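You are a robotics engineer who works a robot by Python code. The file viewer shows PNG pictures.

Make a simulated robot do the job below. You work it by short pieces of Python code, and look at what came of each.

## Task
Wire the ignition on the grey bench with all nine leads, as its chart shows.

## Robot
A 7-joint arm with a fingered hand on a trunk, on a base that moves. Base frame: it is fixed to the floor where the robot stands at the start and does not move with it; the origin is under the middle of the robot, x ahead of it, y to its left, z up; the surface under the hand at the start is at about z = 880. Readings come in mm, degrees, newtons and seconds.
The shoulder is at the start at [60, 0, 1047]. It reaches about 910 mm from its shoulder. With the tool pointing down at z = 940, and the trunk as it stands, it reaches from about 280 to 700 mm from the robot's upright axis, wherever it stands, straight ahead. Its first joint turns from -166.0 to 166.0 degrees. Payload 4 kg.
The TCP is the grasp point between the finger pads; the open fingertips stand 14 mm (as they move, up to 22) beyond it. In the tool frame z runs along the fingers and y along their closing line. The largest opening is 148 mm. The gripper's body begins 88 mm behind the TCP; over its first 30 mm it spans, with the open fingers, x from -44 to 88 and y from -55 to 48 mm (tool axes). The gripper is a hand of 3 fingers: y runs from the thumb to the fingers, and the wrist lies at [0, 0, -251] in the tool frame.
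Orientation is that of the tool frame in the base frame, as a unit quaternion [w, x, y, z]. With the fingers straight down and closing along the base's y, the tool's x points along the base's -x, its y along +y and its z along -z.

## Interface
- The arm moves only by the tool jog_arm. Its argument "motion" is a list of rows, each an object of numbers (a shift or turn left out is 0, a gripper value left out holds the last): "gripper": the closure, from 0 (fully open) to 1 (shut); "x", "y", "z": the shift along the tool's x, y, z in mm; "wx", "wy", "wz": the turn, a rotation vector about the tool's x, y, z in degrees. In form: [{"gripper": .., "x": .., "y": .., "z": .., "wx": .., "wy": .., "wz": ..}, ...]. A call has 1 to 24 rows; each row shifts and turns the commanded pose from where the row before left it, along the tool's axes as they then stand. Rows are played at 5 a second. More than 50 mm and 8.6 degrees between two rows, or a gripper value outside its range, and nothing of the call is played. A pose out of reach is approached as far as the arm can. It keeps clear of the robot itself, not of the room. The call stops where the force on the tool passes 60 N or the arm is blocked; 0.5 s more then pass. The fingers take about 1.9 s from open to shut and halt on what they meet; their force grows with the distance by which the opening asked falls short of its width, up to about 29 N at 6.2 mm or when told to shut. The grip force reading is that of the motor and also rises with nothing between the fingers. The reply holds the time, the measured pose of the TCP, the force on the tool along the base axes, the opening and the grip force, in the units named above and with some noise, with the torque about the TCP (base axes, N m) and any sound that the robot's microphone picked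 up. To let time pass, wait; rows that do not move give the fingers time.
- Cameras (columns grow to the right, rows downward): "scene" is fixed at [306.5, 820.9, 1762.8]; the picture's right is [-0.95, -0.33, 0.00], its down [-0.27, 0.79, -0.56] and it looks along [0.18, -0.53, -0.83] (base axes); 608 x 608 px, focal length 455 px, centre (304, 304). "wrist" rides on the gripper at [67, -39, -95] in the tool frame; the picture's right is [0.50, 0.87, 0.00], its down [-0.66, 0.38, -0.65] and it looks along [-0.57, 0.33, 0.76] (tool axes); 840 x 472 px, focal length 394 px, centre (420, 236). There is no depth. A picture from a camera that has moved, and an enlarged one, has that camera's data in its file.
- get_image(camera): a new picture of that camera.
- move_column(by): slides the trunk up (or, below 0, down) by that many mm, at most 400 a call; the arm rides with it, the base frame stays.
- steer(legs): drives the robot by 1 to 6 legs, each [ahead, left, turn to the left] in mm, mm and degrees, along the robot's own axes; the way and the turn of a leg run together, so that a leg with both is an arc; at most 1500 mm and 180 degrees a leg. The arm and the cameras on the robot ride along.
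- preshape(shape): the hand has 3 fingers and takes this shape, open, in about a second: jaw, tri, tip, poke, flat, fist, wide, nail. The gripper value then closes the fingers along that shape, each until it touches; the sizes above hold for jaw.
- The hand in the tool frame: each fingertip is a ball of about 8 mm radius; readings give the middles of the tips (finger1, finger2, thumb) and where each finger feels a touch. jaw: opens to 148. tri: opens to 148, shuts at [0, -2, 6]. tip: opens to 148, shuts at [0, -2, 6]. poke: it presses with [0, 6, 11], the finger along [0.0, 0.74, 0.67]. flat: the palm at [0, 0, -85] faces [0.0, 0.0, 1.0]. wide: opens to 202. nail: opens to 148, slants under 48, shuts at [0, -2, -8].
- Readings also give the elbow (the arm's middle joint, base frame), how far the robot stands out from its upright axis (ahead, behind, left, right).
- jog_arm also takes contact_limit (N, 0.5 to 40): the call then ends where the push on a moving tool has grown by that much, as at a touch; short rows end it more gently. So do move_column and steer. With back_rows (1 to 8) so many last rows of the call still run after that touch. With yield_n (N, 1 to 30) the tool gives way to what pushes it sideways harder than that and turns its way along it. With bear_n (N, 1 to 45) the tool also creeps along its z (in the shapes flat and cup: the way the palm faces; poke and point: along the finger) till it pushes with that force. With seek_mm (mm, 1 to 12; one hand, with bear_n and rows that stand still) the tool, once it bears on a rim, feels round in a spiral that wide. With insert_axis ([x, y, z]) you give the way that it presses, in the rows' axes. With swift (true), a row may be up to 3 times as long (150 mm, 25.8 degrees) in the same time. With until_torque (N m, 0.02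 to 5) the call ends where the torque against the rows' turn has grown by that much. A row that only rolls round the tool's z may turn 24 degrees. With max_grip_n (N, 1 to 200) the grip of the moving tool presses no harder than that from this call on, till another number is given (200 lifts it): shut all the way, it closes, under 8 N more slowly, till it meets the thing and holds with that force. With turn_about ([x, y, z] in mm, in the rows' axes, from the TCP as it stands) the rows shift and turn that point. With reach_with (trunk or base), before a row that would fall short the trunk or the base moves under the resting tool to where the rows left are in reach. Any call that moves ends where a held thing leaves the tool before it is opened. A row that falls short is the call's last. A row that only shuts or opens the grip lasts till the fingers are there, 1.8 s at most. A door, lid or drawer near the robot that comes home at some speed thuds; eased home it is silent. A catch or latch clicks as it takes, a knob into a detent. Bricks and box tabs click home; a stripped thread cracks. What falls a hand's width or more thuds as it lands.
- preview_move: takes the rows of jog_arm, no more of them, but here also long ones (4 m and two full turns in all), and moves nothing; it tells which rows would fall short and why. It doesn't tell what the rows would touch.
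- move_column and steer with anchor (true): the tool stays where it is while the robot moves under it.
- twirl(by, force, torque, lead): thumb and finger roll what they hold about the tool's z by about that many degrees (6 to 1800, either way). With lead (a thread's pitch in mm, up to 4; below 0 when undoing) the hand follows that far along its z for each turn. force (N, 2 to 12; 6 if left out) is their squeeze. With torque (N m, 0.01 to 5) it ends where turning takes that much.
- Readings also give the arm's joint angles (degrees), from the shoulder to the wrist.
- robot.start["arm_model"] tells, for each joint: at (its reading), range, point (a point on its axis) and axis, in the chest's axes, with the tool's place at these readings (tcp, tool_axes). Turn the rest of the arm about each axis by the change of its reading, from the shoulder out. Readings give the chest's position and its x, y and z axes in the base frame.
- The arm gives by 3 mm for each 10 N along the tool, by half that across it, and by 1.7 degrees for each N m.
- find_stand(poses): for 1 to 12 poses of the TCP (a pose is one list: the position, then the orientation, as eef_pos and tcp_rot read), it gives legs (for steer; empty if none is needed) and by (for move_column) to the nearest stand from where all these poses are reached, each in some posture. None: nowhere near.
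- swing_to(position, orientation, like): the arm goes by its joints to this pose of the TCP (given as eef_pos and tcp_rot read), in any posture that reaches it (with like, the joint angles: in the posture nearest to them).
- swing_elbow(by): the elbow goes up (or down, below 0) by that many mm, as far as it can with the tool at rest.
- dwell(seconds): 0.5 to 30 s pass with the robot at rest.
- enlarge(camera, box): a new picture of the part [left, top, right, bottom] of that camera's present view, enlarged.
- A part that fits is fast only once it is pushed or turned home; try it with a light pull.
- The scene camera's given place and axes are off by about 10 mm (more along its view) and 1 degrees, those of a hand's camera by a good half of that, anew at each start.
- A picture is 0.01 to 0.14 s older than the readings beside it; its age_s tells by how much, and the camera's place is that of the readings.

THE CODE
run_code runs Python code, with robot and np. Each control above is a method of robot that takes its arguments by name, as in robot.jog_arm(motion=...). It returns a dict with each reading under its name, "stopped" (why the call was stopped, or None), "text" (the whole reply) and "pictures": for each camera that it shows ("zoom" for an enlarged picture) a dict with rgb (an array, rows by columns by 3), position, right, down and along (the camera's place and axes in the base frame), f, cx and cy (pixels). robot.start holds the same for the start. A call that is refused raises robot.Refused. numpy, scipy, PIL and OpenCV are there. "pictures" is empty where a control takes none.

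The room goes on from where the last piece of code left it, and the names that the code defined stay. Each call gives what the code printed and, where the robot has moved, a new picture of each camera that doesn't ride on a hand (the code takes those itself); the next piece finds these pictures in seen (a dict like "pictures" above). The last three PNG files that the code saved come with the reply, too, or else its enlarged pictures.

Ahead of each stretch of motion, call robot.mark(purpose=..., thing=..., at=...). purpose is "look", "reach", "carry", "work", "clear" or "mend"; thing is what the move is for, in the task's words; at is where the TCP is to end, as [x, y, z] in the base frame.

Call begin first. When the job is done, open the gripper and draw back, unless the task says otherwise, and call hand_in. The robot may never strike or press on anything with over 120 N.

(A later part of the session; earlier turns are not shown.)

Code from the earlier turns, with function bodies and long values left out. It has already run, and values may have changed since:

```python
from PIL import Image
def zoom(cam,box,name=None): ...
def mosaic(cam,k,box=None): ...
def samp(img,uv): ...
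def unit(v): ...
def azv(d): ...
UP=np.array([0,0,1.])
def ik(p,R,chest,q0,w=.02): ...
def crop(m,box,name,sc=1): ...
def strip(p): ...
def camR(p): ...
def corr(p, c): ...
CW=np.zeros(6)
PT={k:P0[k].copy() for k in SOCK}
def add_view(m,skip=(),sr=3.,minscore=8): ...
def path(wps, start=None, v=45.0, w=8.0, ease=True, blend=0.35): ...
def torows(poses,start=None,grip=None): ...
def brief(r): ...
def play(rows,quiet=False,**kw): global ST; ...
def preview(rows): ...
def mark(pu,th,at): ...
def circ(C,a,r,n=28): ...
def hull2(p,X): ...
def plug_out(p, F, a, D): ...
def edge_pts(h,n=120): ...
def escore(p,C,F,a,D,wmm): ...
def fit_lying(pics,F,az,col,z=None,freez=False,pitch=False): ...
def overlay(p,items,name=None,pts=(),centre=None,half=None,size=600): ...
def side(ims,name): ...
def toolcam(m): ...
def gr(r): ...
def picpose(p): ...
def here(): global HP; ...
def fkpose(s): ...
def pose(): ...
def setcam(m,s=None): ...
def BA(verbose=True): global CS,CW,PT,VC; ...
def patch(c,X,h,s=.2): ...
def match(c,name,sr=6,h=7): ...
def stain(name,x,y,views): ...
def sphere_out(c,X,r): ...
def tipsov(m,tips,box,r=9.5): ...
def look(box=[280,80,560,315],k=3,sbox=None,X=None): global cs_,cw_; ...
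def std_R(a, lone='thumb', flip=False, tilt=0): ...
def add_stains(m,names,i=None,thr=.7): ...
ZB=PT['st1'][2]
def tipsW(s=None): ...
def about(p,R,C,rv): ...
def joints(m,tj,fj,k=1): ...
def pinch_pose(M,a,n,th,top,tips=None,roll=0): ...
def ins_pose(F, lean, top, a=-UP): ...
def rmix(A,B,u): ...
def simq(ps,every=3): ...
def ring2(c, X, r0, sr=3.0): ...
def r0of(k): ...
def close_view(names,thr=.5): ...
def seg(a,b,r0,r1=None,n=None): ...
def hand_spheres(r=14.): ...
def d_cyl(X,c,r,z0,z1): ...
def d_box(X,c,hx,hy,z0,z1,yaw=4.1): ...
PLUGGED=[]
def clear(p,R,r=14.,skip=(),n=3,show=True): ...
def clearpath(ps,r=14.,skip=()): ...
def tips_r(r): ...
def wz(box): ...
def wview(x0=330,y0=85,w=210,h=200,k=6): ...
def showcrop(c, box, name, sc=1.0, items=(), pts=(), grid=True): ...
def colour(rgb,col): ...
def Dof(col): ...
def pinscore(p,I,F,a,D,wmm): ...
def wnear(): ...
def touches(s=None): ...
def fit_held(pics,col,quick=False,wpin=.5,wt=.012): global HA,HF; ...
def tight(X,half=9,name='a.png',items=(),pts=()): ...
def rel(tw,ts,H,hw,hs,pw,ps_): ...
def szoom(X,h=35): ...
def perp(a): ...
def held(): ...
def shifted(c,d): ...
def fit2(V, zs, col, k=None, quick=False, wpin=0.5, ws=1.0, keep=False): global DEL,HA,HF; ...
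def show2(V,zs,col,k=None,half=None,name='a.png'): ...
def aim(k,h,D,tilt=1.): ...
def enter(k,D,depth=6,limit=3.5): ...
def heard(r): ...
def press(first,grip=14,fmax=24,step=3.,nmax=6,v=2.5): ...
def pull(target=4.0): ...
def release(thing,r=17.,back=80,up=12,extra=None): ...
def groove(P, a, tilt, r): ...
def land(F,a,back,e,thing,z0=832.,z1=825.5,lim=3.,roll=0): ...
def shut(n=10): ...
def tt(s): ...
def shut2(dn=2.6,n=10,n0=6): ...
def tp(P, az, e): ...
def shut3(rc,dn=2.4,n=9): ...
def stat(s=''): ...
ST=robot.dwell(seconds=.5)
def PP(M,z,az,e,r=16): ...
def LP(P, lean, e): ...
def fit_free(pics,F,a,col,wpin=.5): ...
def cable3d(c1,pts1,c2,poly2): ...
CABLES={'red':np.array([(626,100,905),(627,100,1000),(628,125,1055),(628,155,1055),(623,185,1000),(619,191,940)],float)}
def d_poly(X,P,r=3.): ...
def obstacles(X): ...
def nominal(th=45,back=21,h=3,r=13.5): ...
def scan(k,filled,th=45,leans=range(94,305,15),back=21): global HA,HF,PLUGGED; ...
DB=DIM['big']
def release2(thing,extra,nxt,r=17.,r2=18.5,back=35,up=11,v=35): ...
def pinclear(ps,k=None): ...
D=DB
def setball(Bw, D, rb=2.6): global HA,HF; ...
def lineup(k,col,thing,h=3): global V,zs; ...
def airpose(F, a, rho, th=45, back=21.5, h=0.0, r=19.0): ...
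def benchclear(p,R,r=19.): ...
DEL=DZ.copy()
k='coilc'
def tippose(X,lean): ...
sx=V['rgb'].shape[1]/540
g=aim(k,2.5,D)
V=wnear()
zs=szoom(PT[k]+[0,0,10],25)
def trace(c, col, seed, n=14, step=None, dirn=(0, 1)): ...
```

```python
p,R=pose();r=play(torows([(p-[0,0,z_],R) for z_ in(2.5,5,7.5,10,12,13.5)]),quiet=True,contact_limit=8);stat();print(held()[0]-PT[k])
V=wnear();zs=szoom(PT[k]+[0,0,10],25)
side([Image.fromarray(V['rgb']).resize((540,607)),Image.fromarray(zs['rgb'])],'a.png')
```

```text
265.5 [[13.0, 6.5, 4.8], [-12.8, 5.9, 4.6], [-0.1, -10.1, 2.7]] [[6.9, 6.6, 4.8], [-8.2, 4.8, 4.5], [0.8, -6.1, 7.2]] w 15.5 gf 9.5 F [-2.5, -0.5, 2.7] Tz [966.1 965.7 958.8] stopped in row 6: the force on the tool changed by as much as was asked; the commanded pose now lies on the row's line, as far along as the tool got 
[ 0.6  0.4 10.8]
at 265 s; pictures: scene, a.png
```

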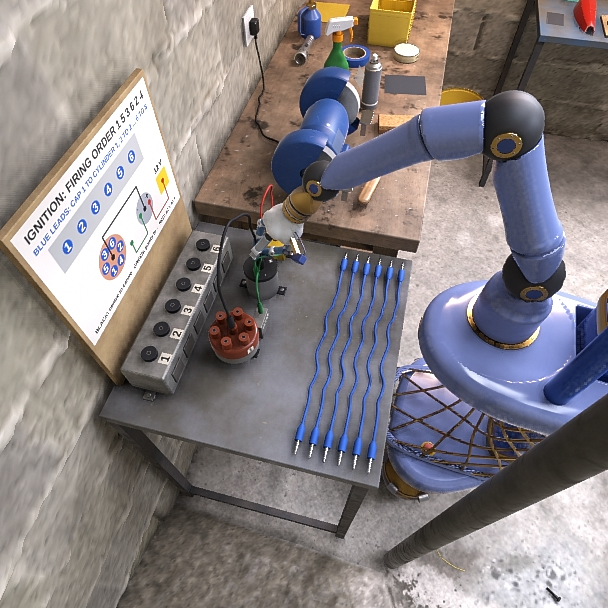

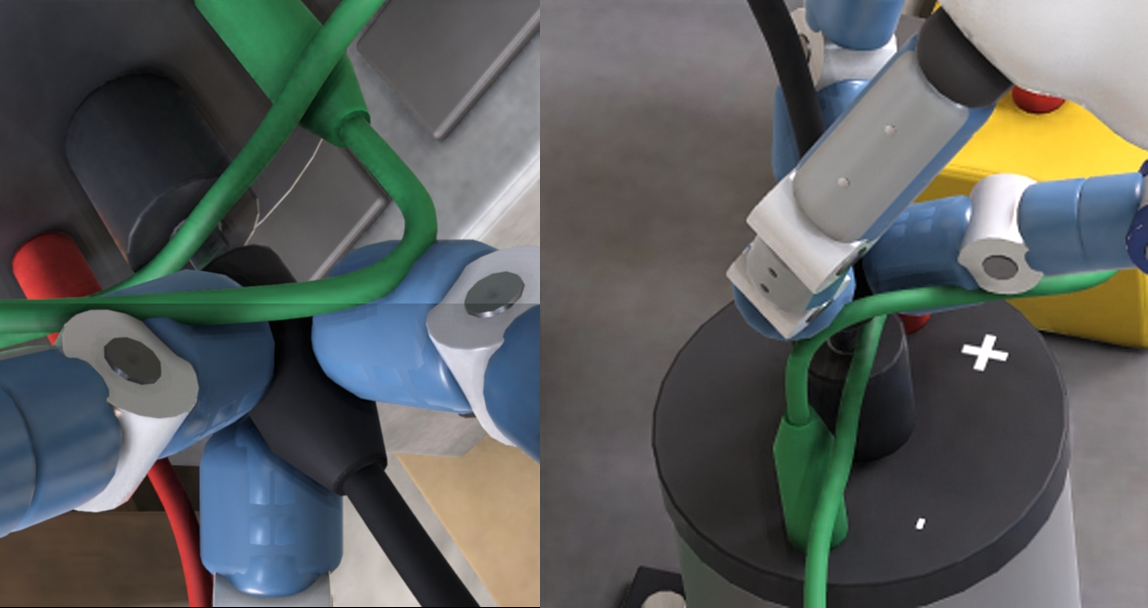

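```python
fit2(V,zs,'black',None,quick=True,wpin=.3,keep=True);show2(V,zs,'black',k);print(held()[0]-PT[k]);print(ST['text'])
```

```text
fit: change [0.4, -0.2, -0.9, 0.8, -2.4, 0.4] scores [0.4699999988079071, 0.07999999821186066] [0.63] theta 34.8 grip 22.5 off [0.7, -1.8, -1.1] DEL [ 0.1 -0.5 -2.2] | tip [616.  220.2 911.2] tilt [-2.3, 0.2]
[-0.3  0.7 11.6]
clock: 265.5
eef_pos: [612.1, 218.1, 965.9]
tcp_rot: [0.173, 0.604, 0.745, 0.221]
force: [-2.5, -0.5, 2.7]
moment: [-0.02, 0.04, 0.02]
gripper_width: 15.5
finger_force: 9.5
shape: jaw
fingertips: [[13.0, 6.5, 4.8], [-12.8, 5.9, 4.6], [-0.1, -10.1, 2.7]]
touch: [[6.9, 6.6, 4.8], [-8.2, 4.8, 4.5], [0.8, -6.1, 7.2]]
joint angles: [-4.6, 21.1, -2.7, 106.9, 19.1, 20.9, -25.7]
elbow: [203.5, 181.2, 1347.3]
joints allow a turn about the tool's z of: [230.0, -210.0]
trunk travel left (down, up): [-482.0, 108.0]
robot x, y, heading: [-11.3, 168.2, -0.2]
stands out: [651.0, 298.0, 340.0, 289.0]
chest position: [-11.3, 172.1, 1046.7]
chest axes: [[1.0, -0.0032, 0.0003], [0.0032, 1.0, 0.0001], [-0.0003, -0.0001, 1.0]]
stopped in row 6: the force on the tool changed by as much as was asked; the commanded pose now lies on the row's line, as far along as the tool got
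at 265 s; pictures: a.png
```

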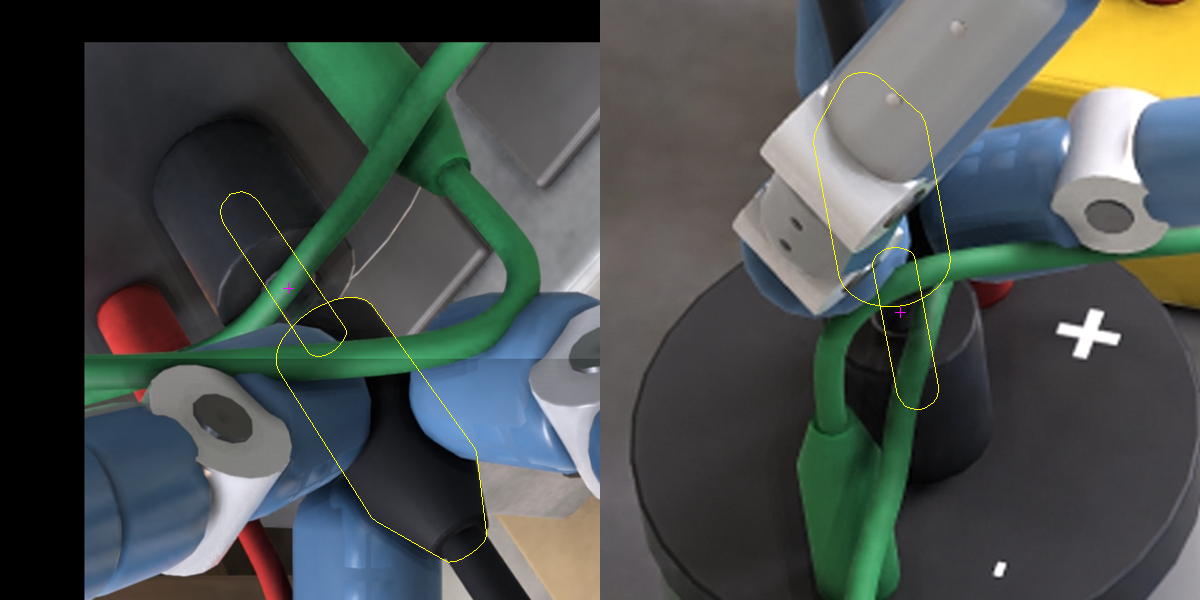

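```python
p,R=pose();r=play(torows([(p+[-1.2,-.2,-z_],R) for z_ in(2,4.5,7)]),quiet=True);stat();print(held()[0]-PT[k])
V=wnear();zs=szoom(PT[k]+[0,0,10],25);fit2(V,zs,'black',None,quick=True,wpin=.1,keep=True);print(held()[0]-PT[k]);show2(V,zs,'black',k)
```

```text
266.4 [[12.3, 7.0, 5.2], [-13.2, 7.5, 4.9], [-0.1, -8.7, 2.8]] [[7.3, 8.2, 4.2], [-8.1, 6.9, 5.2], [0.7, -4.3, 6.0]] w 15.6 gf 8.6 F [-0.6, -2.1, 11.9] Tz [963.  963.2 956.4]  
[-2.9 -0.3  8.6]
fit: change [-0.2, 0.9, -1.3, -0.1, -0.6, 0.4] scores [0.44999998807907104, -0.0] [0.45] theta 35.4 grip 21.7 off [1.1, -1.8, -1.3] DEL [ 0.4 -0.6 -2.4] | tip [614.2 218.9 909.2] tilt [-2.9, 0.1]
[-1.7 -0.5  9.6]
at 266 s; pictures: scene, a.png
```

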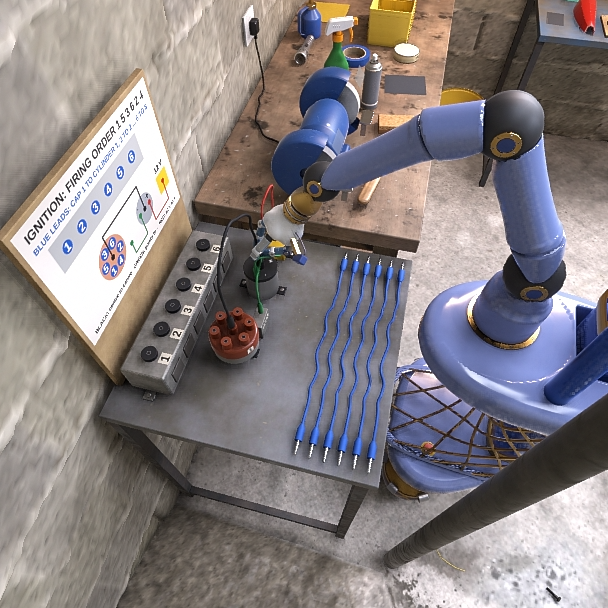

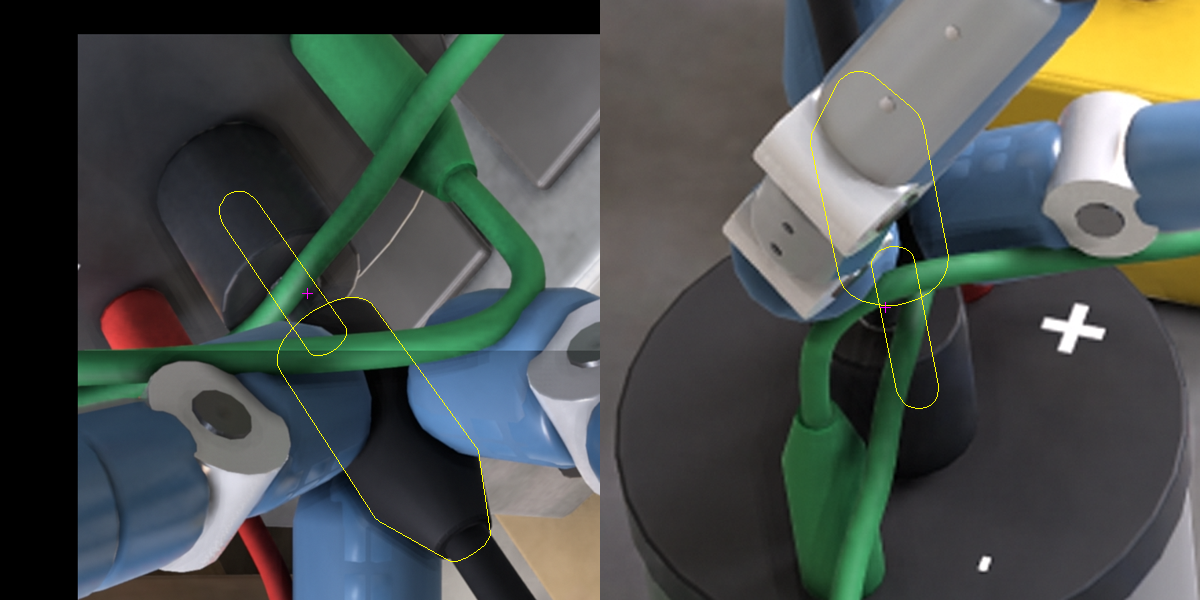

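```python
p,R=pose();r=play(torows([(p+[.5,0,-z_],R) for z_ in(2,4.2)]),quiet=True,max_grip_n=14);stat();print(held()[0]-PT[k])
V=wnear();zs=szoom(PT[k]+[0,0,10],25);fit2(V,zs,'black',None,quick=True,wpin=.1,keep=True);print(held()[0]-PT[k])
side([Image.fromarray(V['rgb']).resize((540,607)),Image.fromarray(zs['rgb'])],'a.png')
```

```text
267.0 [[12.7, 6.7, 5.2], [-13.2, 7.5, 4.9], [-0.2, -8.1, 1.8]] [[6.4, 6.6, 4.6], [-8.4, 7.1, 3.8], [1.1, -3.3, 5.0]] w 15.1 gf 14.2 F [-2.4, -1.6, 16.0] Tz [961.8 962.2 956.5]  
[-0.9 -0.2  8.6]
fit: change [0.6, -0.6, -1.6, -0.5, 0.7, -0.2] scores [0.46000000834465027, -0.0] [0.45] theta 34.6 grip 20.0 off [1.5, -2.2, -1.6] DEL [ 0.3 -0.6 -2.3] | tip [615.1 219.5 909.9] tilt [-1.9, -0.1]
[-1.4  0.2 10.3]
at 267 s; pictures: scene, a.png
```

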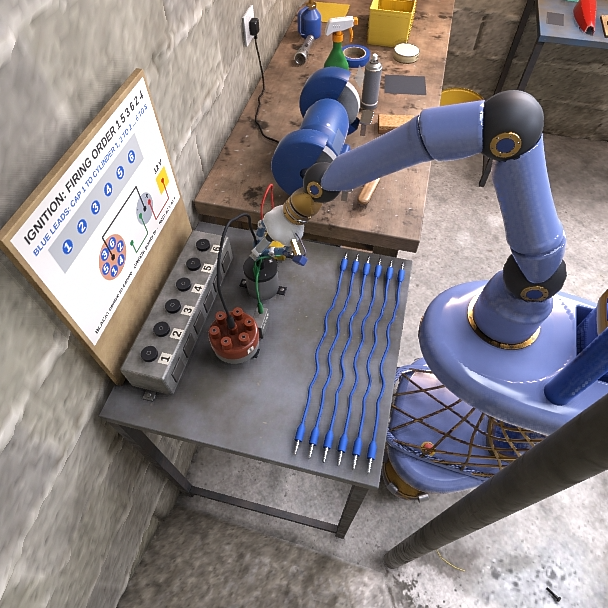

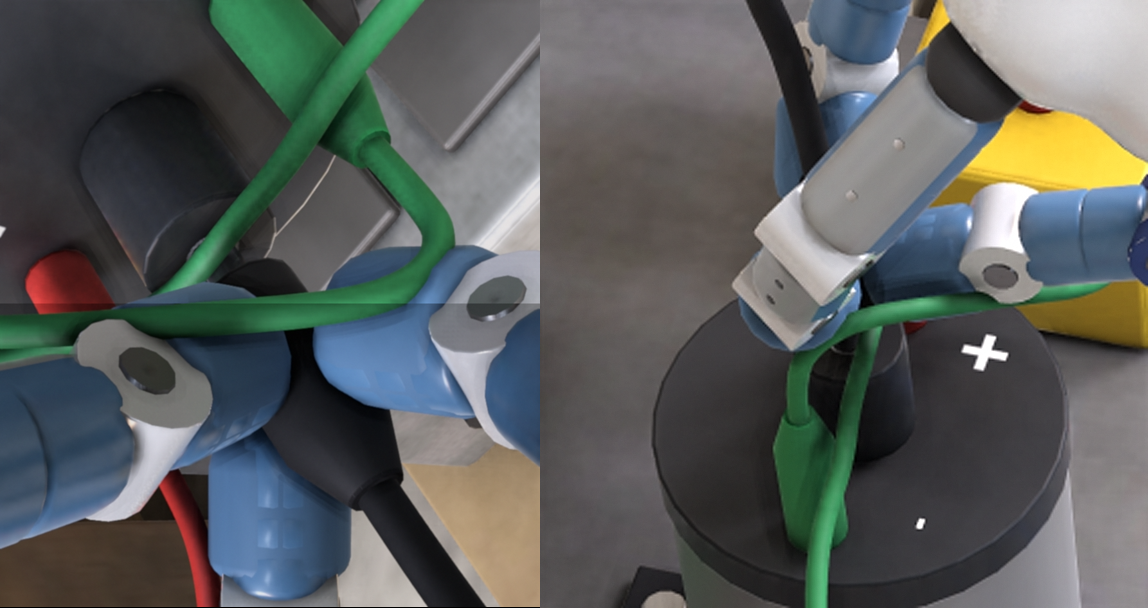

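```python
p,R=pose();mark('mend','black lead',p+[-3,0,3])
rows=torows([(p+[0,0,3],R),(p+[0,0,5.5],R),(p+[-1,0,6.5],R),(p+[-4,0,7],R)])
for rw in rows[2:]: rw['gripper']=gr(18)
r=play(rows,quiet=True);stat()
V=wnear();zs=szoom(PT[k]+[0,0,10],25)
side([Image.fromarray(V['rgb']).resize((540,607)),Image.fromarray(zs['rgb'])],'a.png')
def seatfit(V,k,col,z0=10,DELv=None):
    # height of the plug's face above its socket, from the wrist picture, the plug upright on the socket's axis
    D=Dof(col);C=colour(V['rgb'],col);best=[]
    for h in np.arange(-1,20,.25):
        best.append((max(escore(V,C,PT[k]-(DEL if DELv is None else DELv)+[dx,dy,h],-UP,D,.7) for dx in(-1,-.5,0,.5,1) for dy in(0,)),h))
    s_,h=max(best);print('face above socket',h,'score',round(float(s_),2));return h
h=seatfit(V,k,'black');overlay(shifted(V,DEL),[(PT[k]+[0,0,h],-UP,DB)],pts=[PT[k]],centre=PT[k]+[0,0,15],half=35,name='b.png');
```

```text
268.3 [[16.4, 8.4, 6.2], [-15.9, 8.1, 6.4], [0.4, -17.8, 6.7]] [None, [-9.4, 8.9, 5.6], None] w 19.9 gf 0.1 F [0.2, -0.8, 0.4] Tz [962.1 961.3 947.5]  
face above socket 10.5 score 0.28
at 268 s; pictures: scene, a.png, b.png
```

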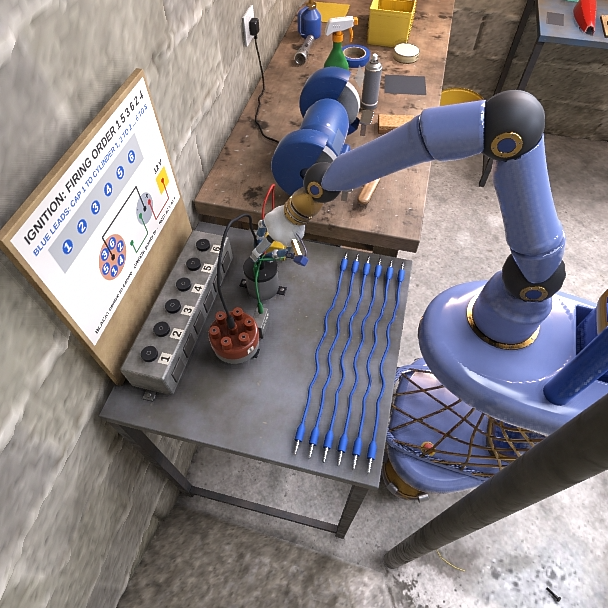

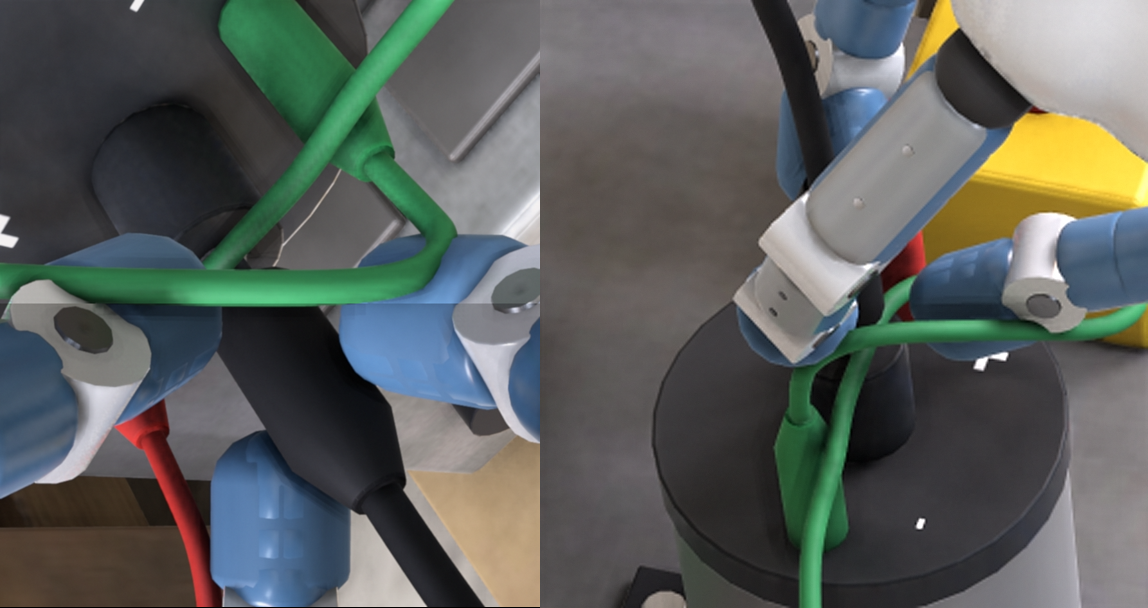

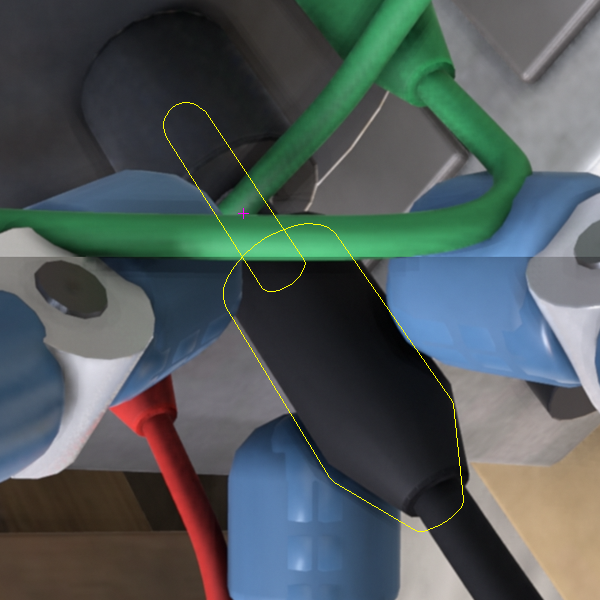

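```python
p,R=pose();PARK=(p.copy(),R.copy());d=azv(190)
ps=path([(p+d*32,R)],v=8);mark('mend','green lead',ps[-1][0]);r=play(torows(ps),quiet=True);stat()
V=wnear();zs=szoom(PT[k]+[-10,0,15],28)
side([Image.fromarray(V['rgb']).resize((540,607)),Image.fromarray(zs['rgb'])],'a.png')
```

```text
270.0 [[14.2, 8.9, 6.4], [-15.9, 8.1, 6.4], [0.4, -17.8, 6.7]] [None, None, None] w 19.5 gf 0.1 F [1.0, 0.1, 0.4] Tz [962.  961.2 947.3]
at 270 s; pictures: scene, a.png
```

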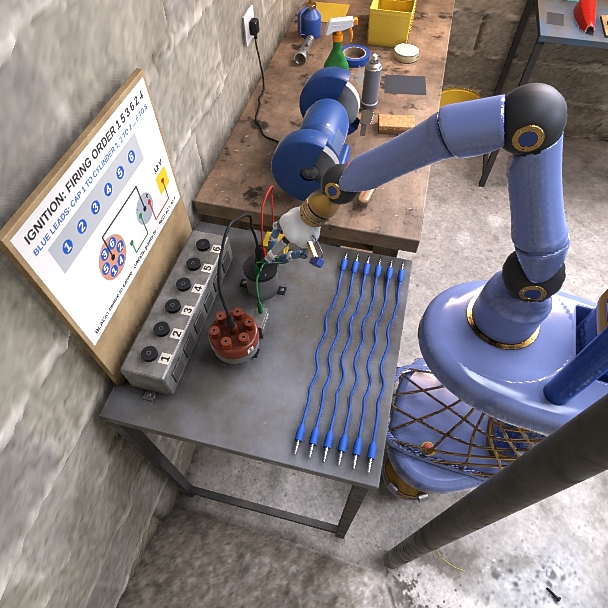

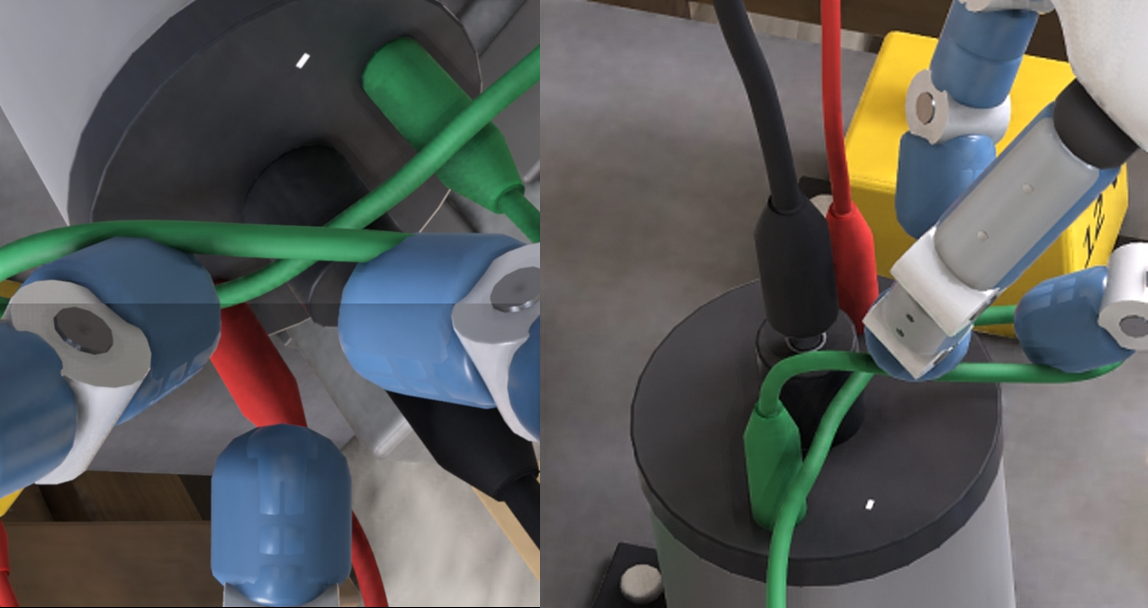

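```python
p,R=pose()
ps=path([(p+[-6,-1,30],R),(p+[-8,-1,58],R)],v=12);mark('mend','green lead',ps[-1][0]);r=play(torows(ps)+[dict(),dict()],quiet=True);stat()
V=corr(setcam(mosaic('wrist',3,[280,0,560,315])),CW);zs=szoom(PT[k]+[-5,0,25],30)
side([Image.fromarray(V['rgb']).resize((540,607)),Image.fromarray(zs['rgb'])],'a.png')
```

```text
271.9 [[14.2, 8.9, 6.4], [-15.9, 8.1, 6.4], [0.4, -17.8, 6.7]] [None, None, None] w 19.5 gf 0.0 F [-0.6, 0.3, -0.1] Tz [1018.6 1017.8 1003.9]
at 272 s; pictures: scene, a.png
```

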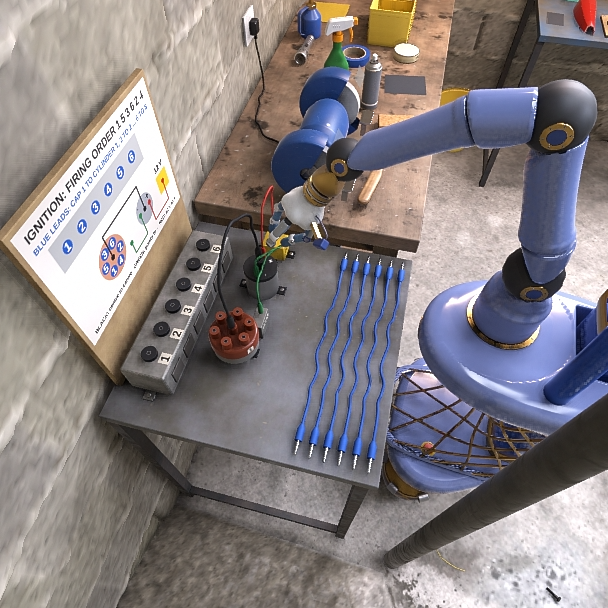

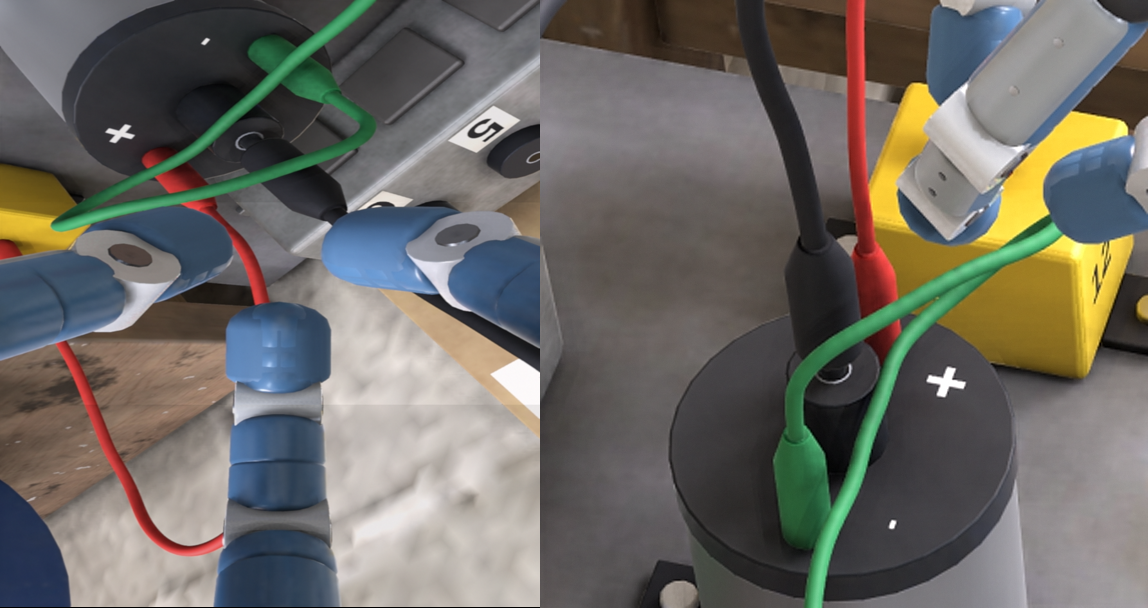

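```python
sx=V['rgb'].shape[1]/540
print('B');B=cable3d(V,[(u*sx,v*sx) for u,v in[(360,10),(300,57),(250,102),(215,132),(180,158),(130,185),(80,210)]],zs,[(u-540,v) for u,v in[(813,600),(822,550),(845,490),(868,430),(888,375),(910,333),(945,300),(1000,262),(1045,232)]])
print('A');A=cable3d(V,[(u*sx,v*sx) for u,v in[(368,130),(320,157),(250,178),(180,198),(120,212),(65,225)]],zs,[(u-540,v) for u,v in[(795,435),(793,395),(815,360),(860,328),(920,295),(990,262),(1055,232)]])
zz=szoom(PT[k]+[0,0,20],14);h=8.3
overlay(zz,[(PT[k]+[0,0,h],-UP,DB)],pts=[PT[k]],name='a.png');
```

```text
B
[597.9 273.7 937.7] 0.1
[602.5 257.7 926.3] 0.0
[607.  241.2 916.2] 0.1
[610.3 228.1 908.4] 0.0
[615.  213.9 896.9] 0.1
[624.  191.1 873.4] 0.1
[635.6 162.2 842.8] 0.1
A
[609.7 256.8 952. ] 0.5
[616.4 244.  938.8] 0.1
[627.2 223.5 912.5] 0.1
[641.7 196.  876.3] 0.0
[658.7 164.3 832.5] 0.1
[680.5 123.2 776.4] 0.1
at 272 s; pictures: a.png
```

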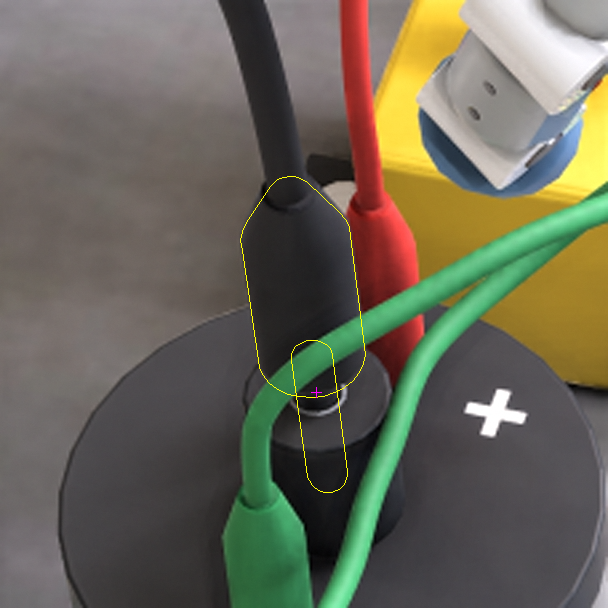

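```python
sy=V['rgb'].shape[0]/607
print('B');B=cable3d(V,[(u*sx,v*sy) for u,v in[(360,10),(300,57),(250,102),(215,132),(180,158),(130,185),(80,210)]],zs,[(u-540,v) for u,v in[(813,600),(822,550),(845,490),(868,430),(888,375),(910,333),(945,300),(1000,262),(1045,232)]])
print('A');A=cable3d(V,[(u*sx,v*sy) for u,v in[(368,130),(320,157),(250,178),(180,198),(120,212),(65,225)]],zs,[(u-540,v) for u,v in[(795,435),(793,395),(815,360),(860,328),(920,295),(990,262),(1055,232)]])
```

```text
B
[597.5 272.9 939.2] 0.1
[600.1 253.5 934.9] 0.0
[602.  233.9 933.4] 0.0
[604.1 219.  931. ] 0.0
[604.3 204.4 929.3] 0.1
[596.6 189.1 932. ] 0.0
[584.5 177.7 939.2] 0.1
A
[608.8 247.5 965.1] 0.1
[599.6 235.2 969.9] 0.1
[591.9 220.3 966.8] 0.1
[580.  207.3 967.6] 0.1
[574.1 194.7 963. ] 0.0
[577.2 176.6 947.1] 1.4
at 272 s; pictures: none, as the robot has not moved
```

```python
def standpose(k,gap,lean,th=35,back=22.5,h=0.,r=18.):
    F=PT[k]+[0,0,gap]-DEL;n=azv(lean)
    return pinch_pose(F+UP*back+n*h,-UP,n,th,'thumb',tips_r(r))
DEL=np.array([0.,-.5,-2.])
g=standpose(k,8.3,195,th=33,h=-.5);print(g[0],PARK[0])
ps=path([(g[0]+[2,0,30],g[1]),(g[0]+[3,0,6],g[1]),g],v=12,w=5)
mark('reach','black lead',g[0]);r=play(torows(ps),quiet=True);stat()
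V=wnear();zs=szoom(PT[k]+[0,0,10],25)
side([Image.fromarray(V['rgb']).resize((540,607)),Image.fromarray(zs['rgb'])],'a.png')
```

```text
[607.5 217.2 962.5] [607.9 219.8 962.7]
 274.2 [[14.2, 8.9, 6.4], [-15.9, 8.1, 6.4], [0.4, -17.8, 6.7]] [None, None, None] w 19.5 gf 0.2 F [1.1, 0.3, 0.0] Tz [963.3 963.  948.5]
at 274 s; pictures: scene, a.png
```

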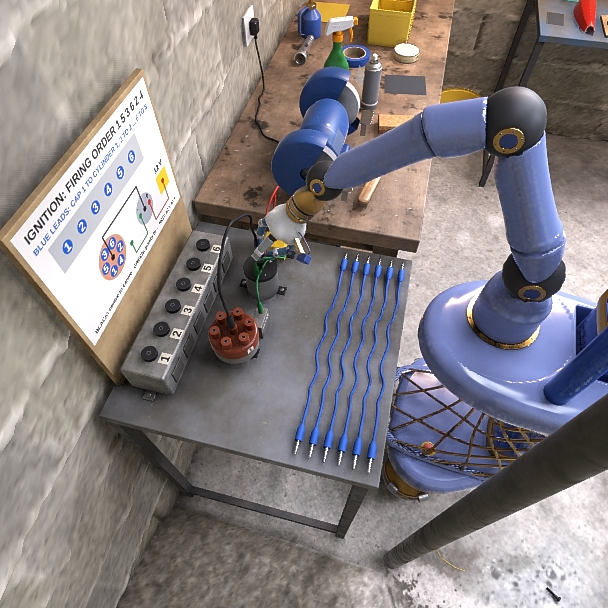

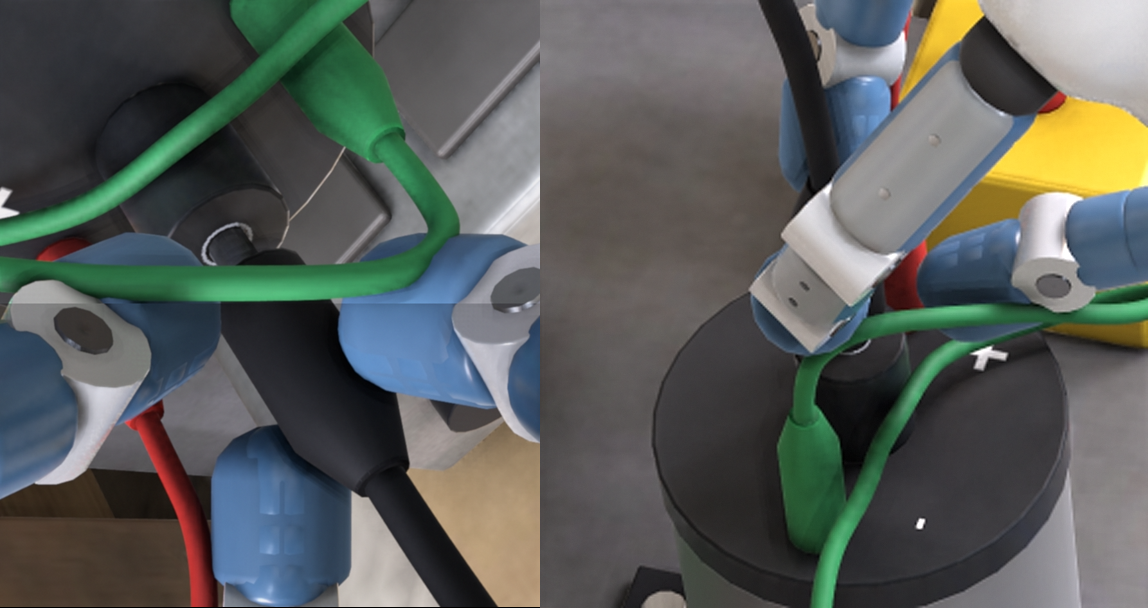

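```python
r=play([dict(gripper=gr(13.6)),dict(),dict()],quiet=True,max_grip_n=10);stat('shut')
def pull2(target=4.):
    r=pull(target+1.5)
    if r['force'][2]>-2.8:
        p,R=pose();r=play(torows([(p+[0,0,2.],R)])+[dict(),dict()],quiet=True);print('  more pull',r['force'],r.get('mean force'))
    return r
mark('work','black lead',pose()[0]-[0,0,9]);ok=press(11,v=3.,nmax=3,fmax=24);stat()
if ok: pull2();stat()
V=wnear();zs=szoom(PT[k]+[0,0,10],25)
side([Image.fromarray(V['rgb']).resize((540,607)),Image.fromarray(zs['rgb'])],'a.png')
```

```text
shut 275.5 [[12.9, 6.4, 4.4], [-12.8, 6.7, 5.2], [-0.6, -7.5, 3.3]] [[7.2, 5.8, 5.9], [-7.9, 6.1, 5.3], [-0.1, -2.0, 6.3]] w 12.6 gf 9.5 F [3.4, 1.5, 1.6] Tz [963.3 962.8 956.6]  
  down 7.6 F [0.3, 0.6, 7.8] gf 3.6  
  down 9.9 F [0.1, 0.5, 0.6] gf 0.1  stopped in row 2: the held thing left the tool; the commanded pose is now the measured one
 278.0 [[13.9, 6.7, 7.3], [-14.5, 7.0, 7.0], [0.3, -13.7, 6.5]] [[8.3, 7.4, 7.3], [-6.6, 6.9, 6.0], None] w 10.3 gf 0.1 F [0.1, 0.5, 0.6] Tz [951.2 951.6 940.6] stopped in row 2: the held thing left the tool; the commanded pose is now the measured one
at 278 s; pictures: scene, a.png
```

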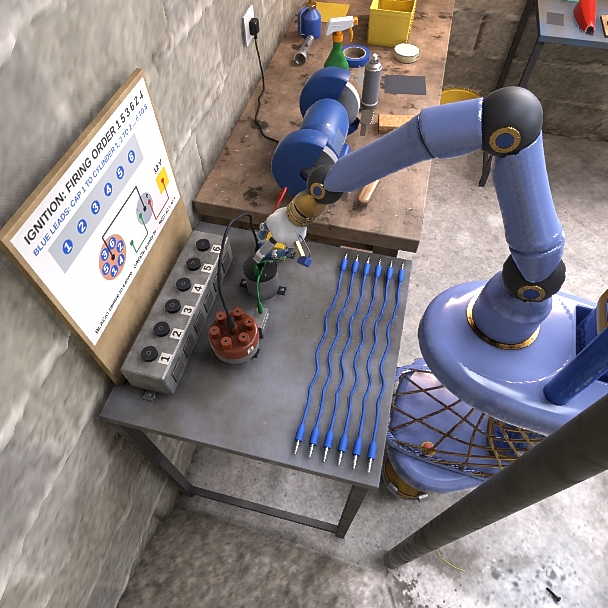

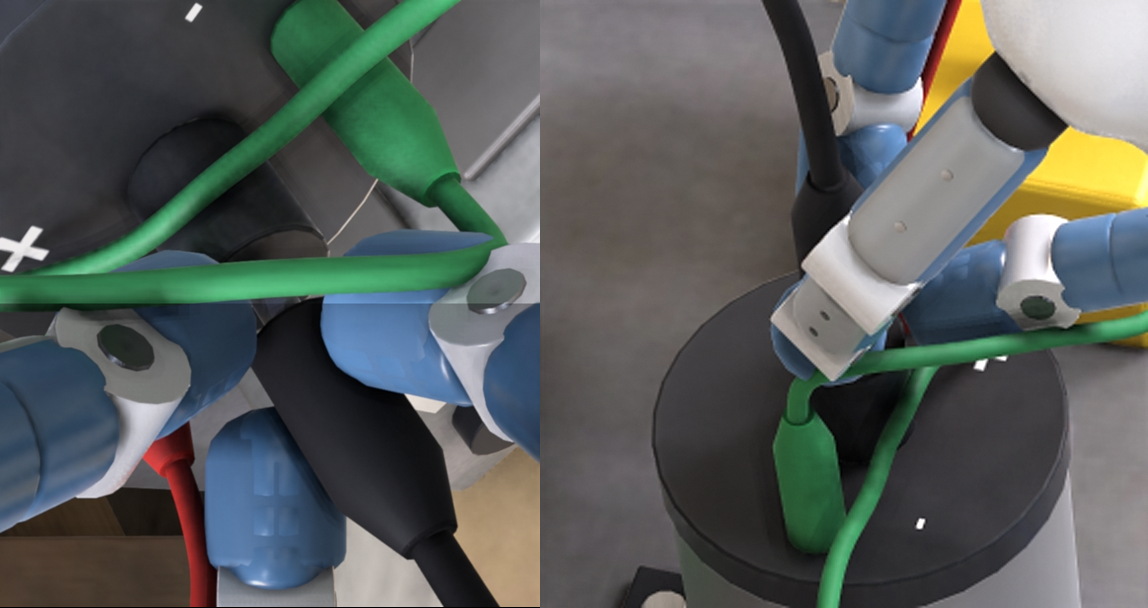

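```python
g=standpose(k,8.3,195,th=30,h=-2.5,back=23)
p,R=pose();ps=[(p,R)]+path([g],v=5,w=3)
mark('mend','black lead',g[0]);r=play(torows(ps,grip=gr(17.5)),quiet=True);stat()
r=play([dict(gripper=gr(11.)),dict(),dict()],quiet=True,max_grip_n=15);stat('shut')
V=wnear();zs=szoom(PT[k]+[0,0,10],25)
side([Image.fromarray(V['rgb']).resize((540,607)),Image.fromarray(zs['rgb'])],'a.png')
```

```text
279.9 [[15.0, 9.2, 6.1], [-14.6, 8.7, 6.1], [-0.3, -17.0, 6.1]] [None, [-7.2, 8.6, 5.9], None] w 17.9 gf 0.0 F [0.2, -1.3, 0.5] Tz [963.2 963.  950.1]  
shut 281.0 [[11.5, 6.1, 5.3], [-14.0, 6.7, 5.9], [0.3, -9.6, 5.1]] [[6.5, 5.6, 5.0], [-8.8, 7.3, 5.8], [0.2, -5.1, 8.3]] w 10.0 gf 9.9 F [-0.7, -0.8, -0.4] Tz [962.9 962.7 955.2]
at 281 s; pictures: scene, a.png
```

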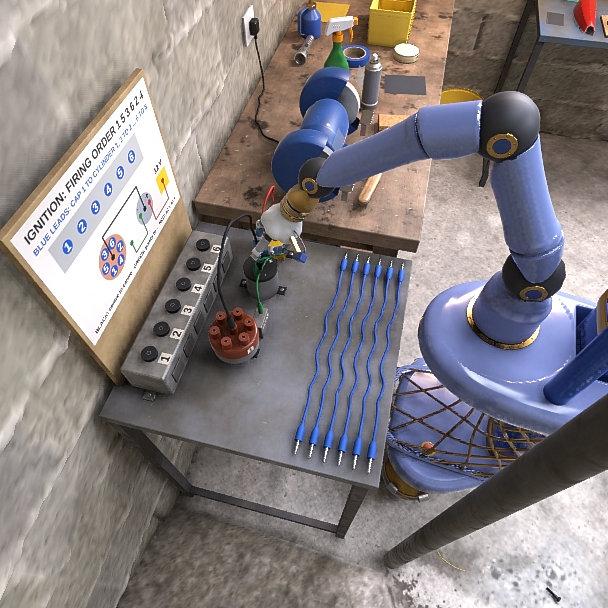

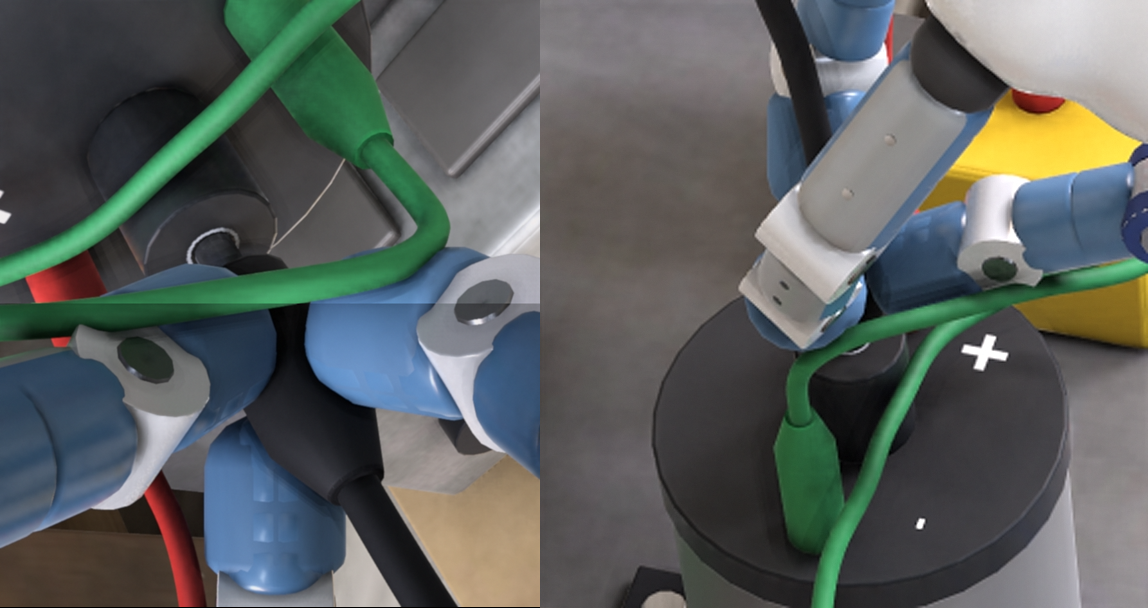

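```python
r=play([dict(gripper=1.),dict()],quiet=True,max_grip_n=16);stat('shut')
mark('work','black lead',pose()[0]-[0,0,9]);ok=press(9,v=3.,grip=16,nmax=4,fmax=25);stat()
if ok: pull2();stat()
V=wnear();zs=szoom(PT[k]+[0,0,10],25)
side([Image.fromarray(V['rgb']).resize((540,607)),Image.fromarray(zs['rgb'])],'a.png')
```

```text
shut 281.6 [[11.5, 6.1, 5.3], [-14.0, 6.7, 5.9], [0.3, -9.6, 5.1]] [[6.0, 6.1, 4.8], [-9.0, 7.7, 6.4], [0.1, -5.2, 8.4]] w 10.1 gf 11.1 F [0.2, -1.5, -0.9] Tz [963.  962.8 955.3]  
  down 4.9 F [-0.9, 0.0, 9.9] gf 16.5  
  down 6.5 F [-1.6, 0.5, 10.2] gf 15.9  
  down 9.6 F [-0.8, 0.6, 12.1] gf 16.1  
  down 11.3 F [-1.2, 0.5, 14.3] gf 16.2 heard: snap 
 285.0 [[11.2, 7.2, 5.0], [-13.3, 8.7, 6.4], [-0.1, -6.8, 3.5]] [[5.9, 6.8, 5.5], [-9.2, 8.4, 5.9], [0.4, -3.2, 6.9]] w 10.0 gf 16.2 F [-1.2, 0.5, 14.3] Tz [952.6 952.2 946.8]  heard: snap
  pull: up 2.3 F [-2.6, -0.5, -2.0] [-2.28, -0.46, -1.47]  
  more pull [-2.0, -1.0, -3.8] [-2.59, -0.17, -4.89]
 287.4 [[11.2, 5.0, 5.0], [-14.1, 6.0, 5.8], [-0.4, -10.3, 6.0]] [[6.0, 5.1, 4.6], [-9.0, 6.1, 5.6], [-0.4, -6.5, 7.2]] w 8.5 gf 16.2 F [-2.0, -1.0, -3.8] Tz [953.6 953.4 945.2]
at 287 s; pictures: scene, a.png
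```

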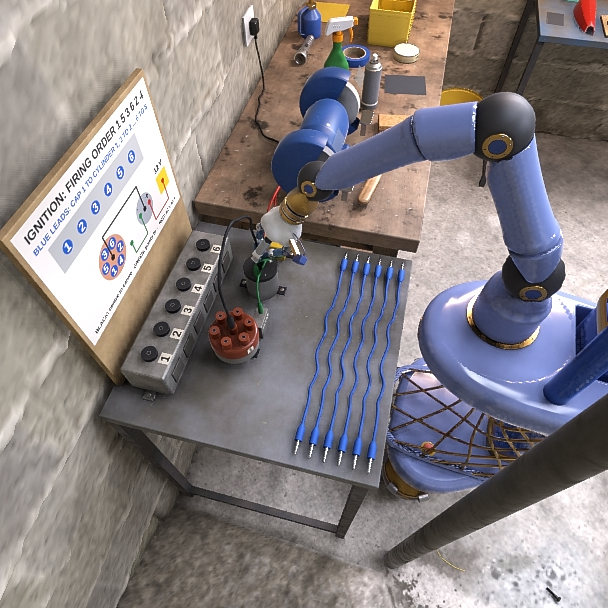

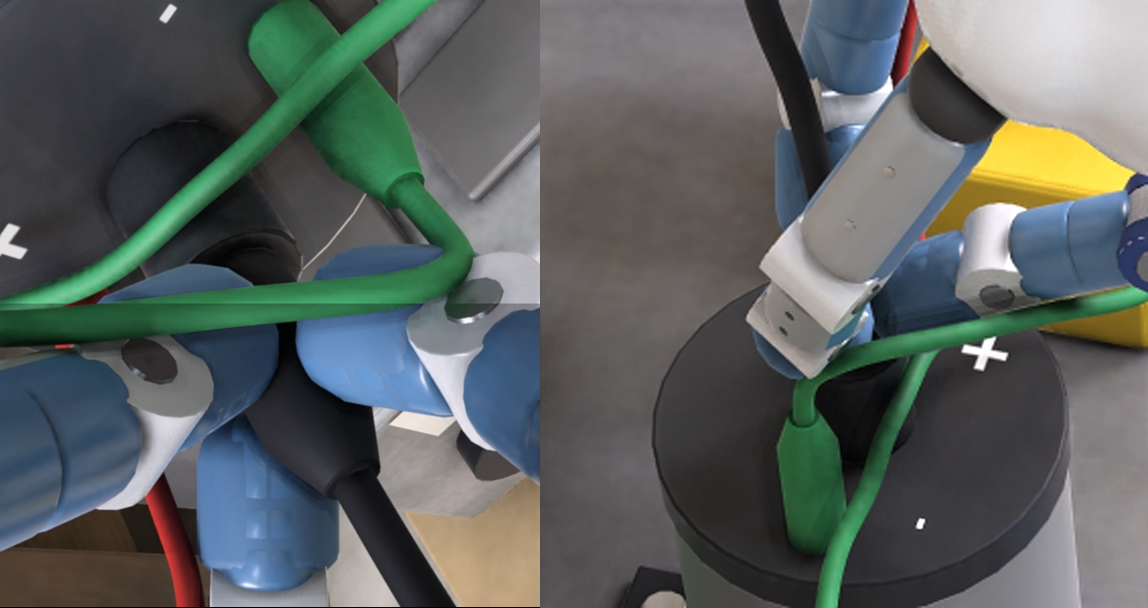

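```python
PLUGGED.append('coilc')
zs=szoom(np.array([335,548,827.]),48)
BL=[]
for i in range(6):
    F,a=fit_lying([zs],np.array([408-29.2*i,561-2.1*i]),93,'blue',z=ZB+7.8);BL.append((F,a))
overlay(zs,[(F,a,DB) for F,a in BL],name='a.png');
```

```text
blue face [407.2 564.6 826.8] az 94.2 pitch 0.0 score 0.6
blue face [377.5 562.6 826.8] az 94.0 pitch 0.0 score 0.64
blue face [347.7 560.3 826.8] az 93.8 pitch 0.0 score 0.61
blue face [317.6 558.3 826.8] az 94.1 pitch 0.0 score 0.61
blue face [287.8 556.1 826.8] az 93.9 pitch 0.0 score 0.61
blue face [257.9 554.  826.8] az 93.9 pitch 0.0 score 0.55
at 287 s; pictures: a.png
```

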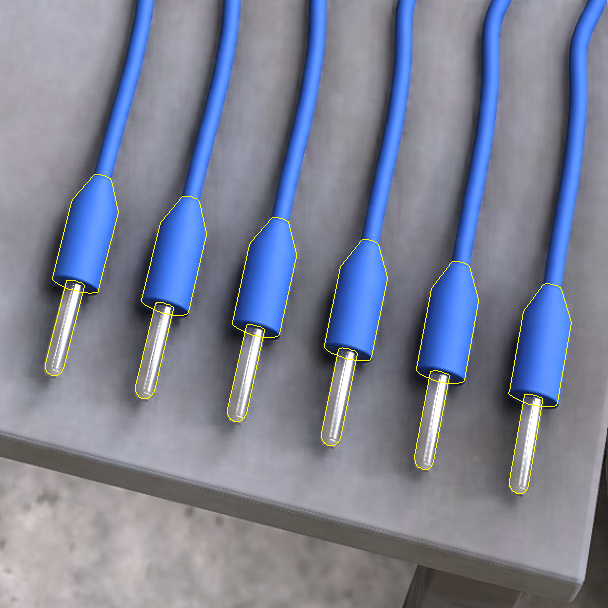

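```python
CABLES={'red':CABLES['red'],'green':np.array([(615,247,940),(609,247,962),(592,220,960),(572,190,955),(590,185,930),(604,219,928),(598,273,939),(585,310,935),(580,320,905)],float),
        'black':np.array([(617.5,219,965),(620,215,1040),(625,260,1115),(625,350,1115),(612,400,1040),(609,404,960)],float)}
def leave(thing,wps,nxt,r=18.,r2=None,back=40,up=8,v=35,split=2,go=True):
    p,R=pose();z_=R[:,2]
    ps=[(p+[0,0,u*up]-z_*b,R) for u,b in((.1,0),(.3,4),(.65,17),(1,back))]
    ps2=path(wps,start=ps[-1],v=v);clearpath(ps2,r2 or r);simq(ps+ps2,6)
    if not go: return
    mark('clear',thing,ps2[split-1][0]);r_=play(torows(ps+ps2[:split],grip=gr(r)),quiet=True);stat('left')
    if r_['stopped']: return r_
    mark('reach',nxt,wps[-1][0]);r_=play(torows(ps2[split:],grip=gr(r2 or r)),quiet=True);stat('at');return r_
GF,Ga=BL[0];p,R=pose();g=PP(GF-Ga*22,850,94,58,18)
wps=[(p+[-12,0,10]-R[:,2]*85,rmix(R,g[1],.08)),(np.array([465,380,980.]),rmix(R,g[1],.6)),(g[0]+[4,-18,35],rmix(R,g[1],.96)),g]
leave('black lead',wps,'blue lead')
V=wnear();zs=szoom(GF,28);F,a=fit_lying([V],GF,94,'blue',z=827.6)
side([overlay(q,[(F,a,DB)],centre=F-a*3,half=45) for q in(V,zs)],'a.png')
z=zoom('scene',[200,170,350,320],'b.png')
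```

```text
clearance [16, 40, 49, 62, 77, 84, 83, 84, 85, 83, 79, 80, 83, 94, 109, 116, 117]
[(16.4, 'cable red', 'f2-tip'), (19.8, 'cable black', 'f2-tip'), (32.7, 'cable green', 'thumb-tip')]
[610.5 219.4 956.3] [ -3.  23.  -2. 105.  17.  24. -27.] 0.0 elbow [ 212.2  180.7 1342.9] wrist [ 490.2  187.5 1174.2] cam [ 515.1  263.4 1019.4]
[ 546.2  230.  1031.9] [-10.  11.  -6. 106.  10.  42.  -3.] 0.0 elbow [ 144.9  184.  1371. ] wrist [ 451.1  199.6 1262.2] cam [ 472.5  286.  1112.4]
[472.9 367.4 983. ] [-23.  16.  -5. 106.  18.  50.  49.] 0.0 elbow [ 165.8  218.  1360.9] wrist [ 448.2  305.  1224.9] cam [ 477.3  417.3 1094.9]
[412.2 531.1 889.6] [-30.  29.   2. 109.  47.  36.  77.] 0.0 elbow [ 217.8  271.6 1322.4] wrist [ 421.2  404.3 1106.1] cam [477.2 524.9 993.5]
[408.5 547.1 859.9] [-29.  34.   5. 109.  52.  32.  75.] 0.0 elbow [ 236.3  280.2 1306.8] wrist [ 417.8  414.5 1072.7] cam [476.6 534.6 961.1]
left 290.1 [[16.7, 9.3, 6.3], [-15.4, 8.8, 5.5], [-0.1, -18.9, 5.9]] [None, None, None] w 19.9 gf 0.1 F [0.0, 0.7, 0.1] Tz [1036.2 1034.5 1023.1]  
at 293.8 [[16.7, 9.3, 6.3], [-15.4, 8.8, 5.5], [-0.1, -18.9, 5.9]] [None, None, None] w 19.9 gf 0.1 F [0.6, 0.4, 1.3] Tz [849.5 850.4 864.7]  
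blue face [406.5 565.2 827.6] az 93.6 pitch 0.0 score 0.59
at 294 s; pictures: scene, a.png, b.png
```

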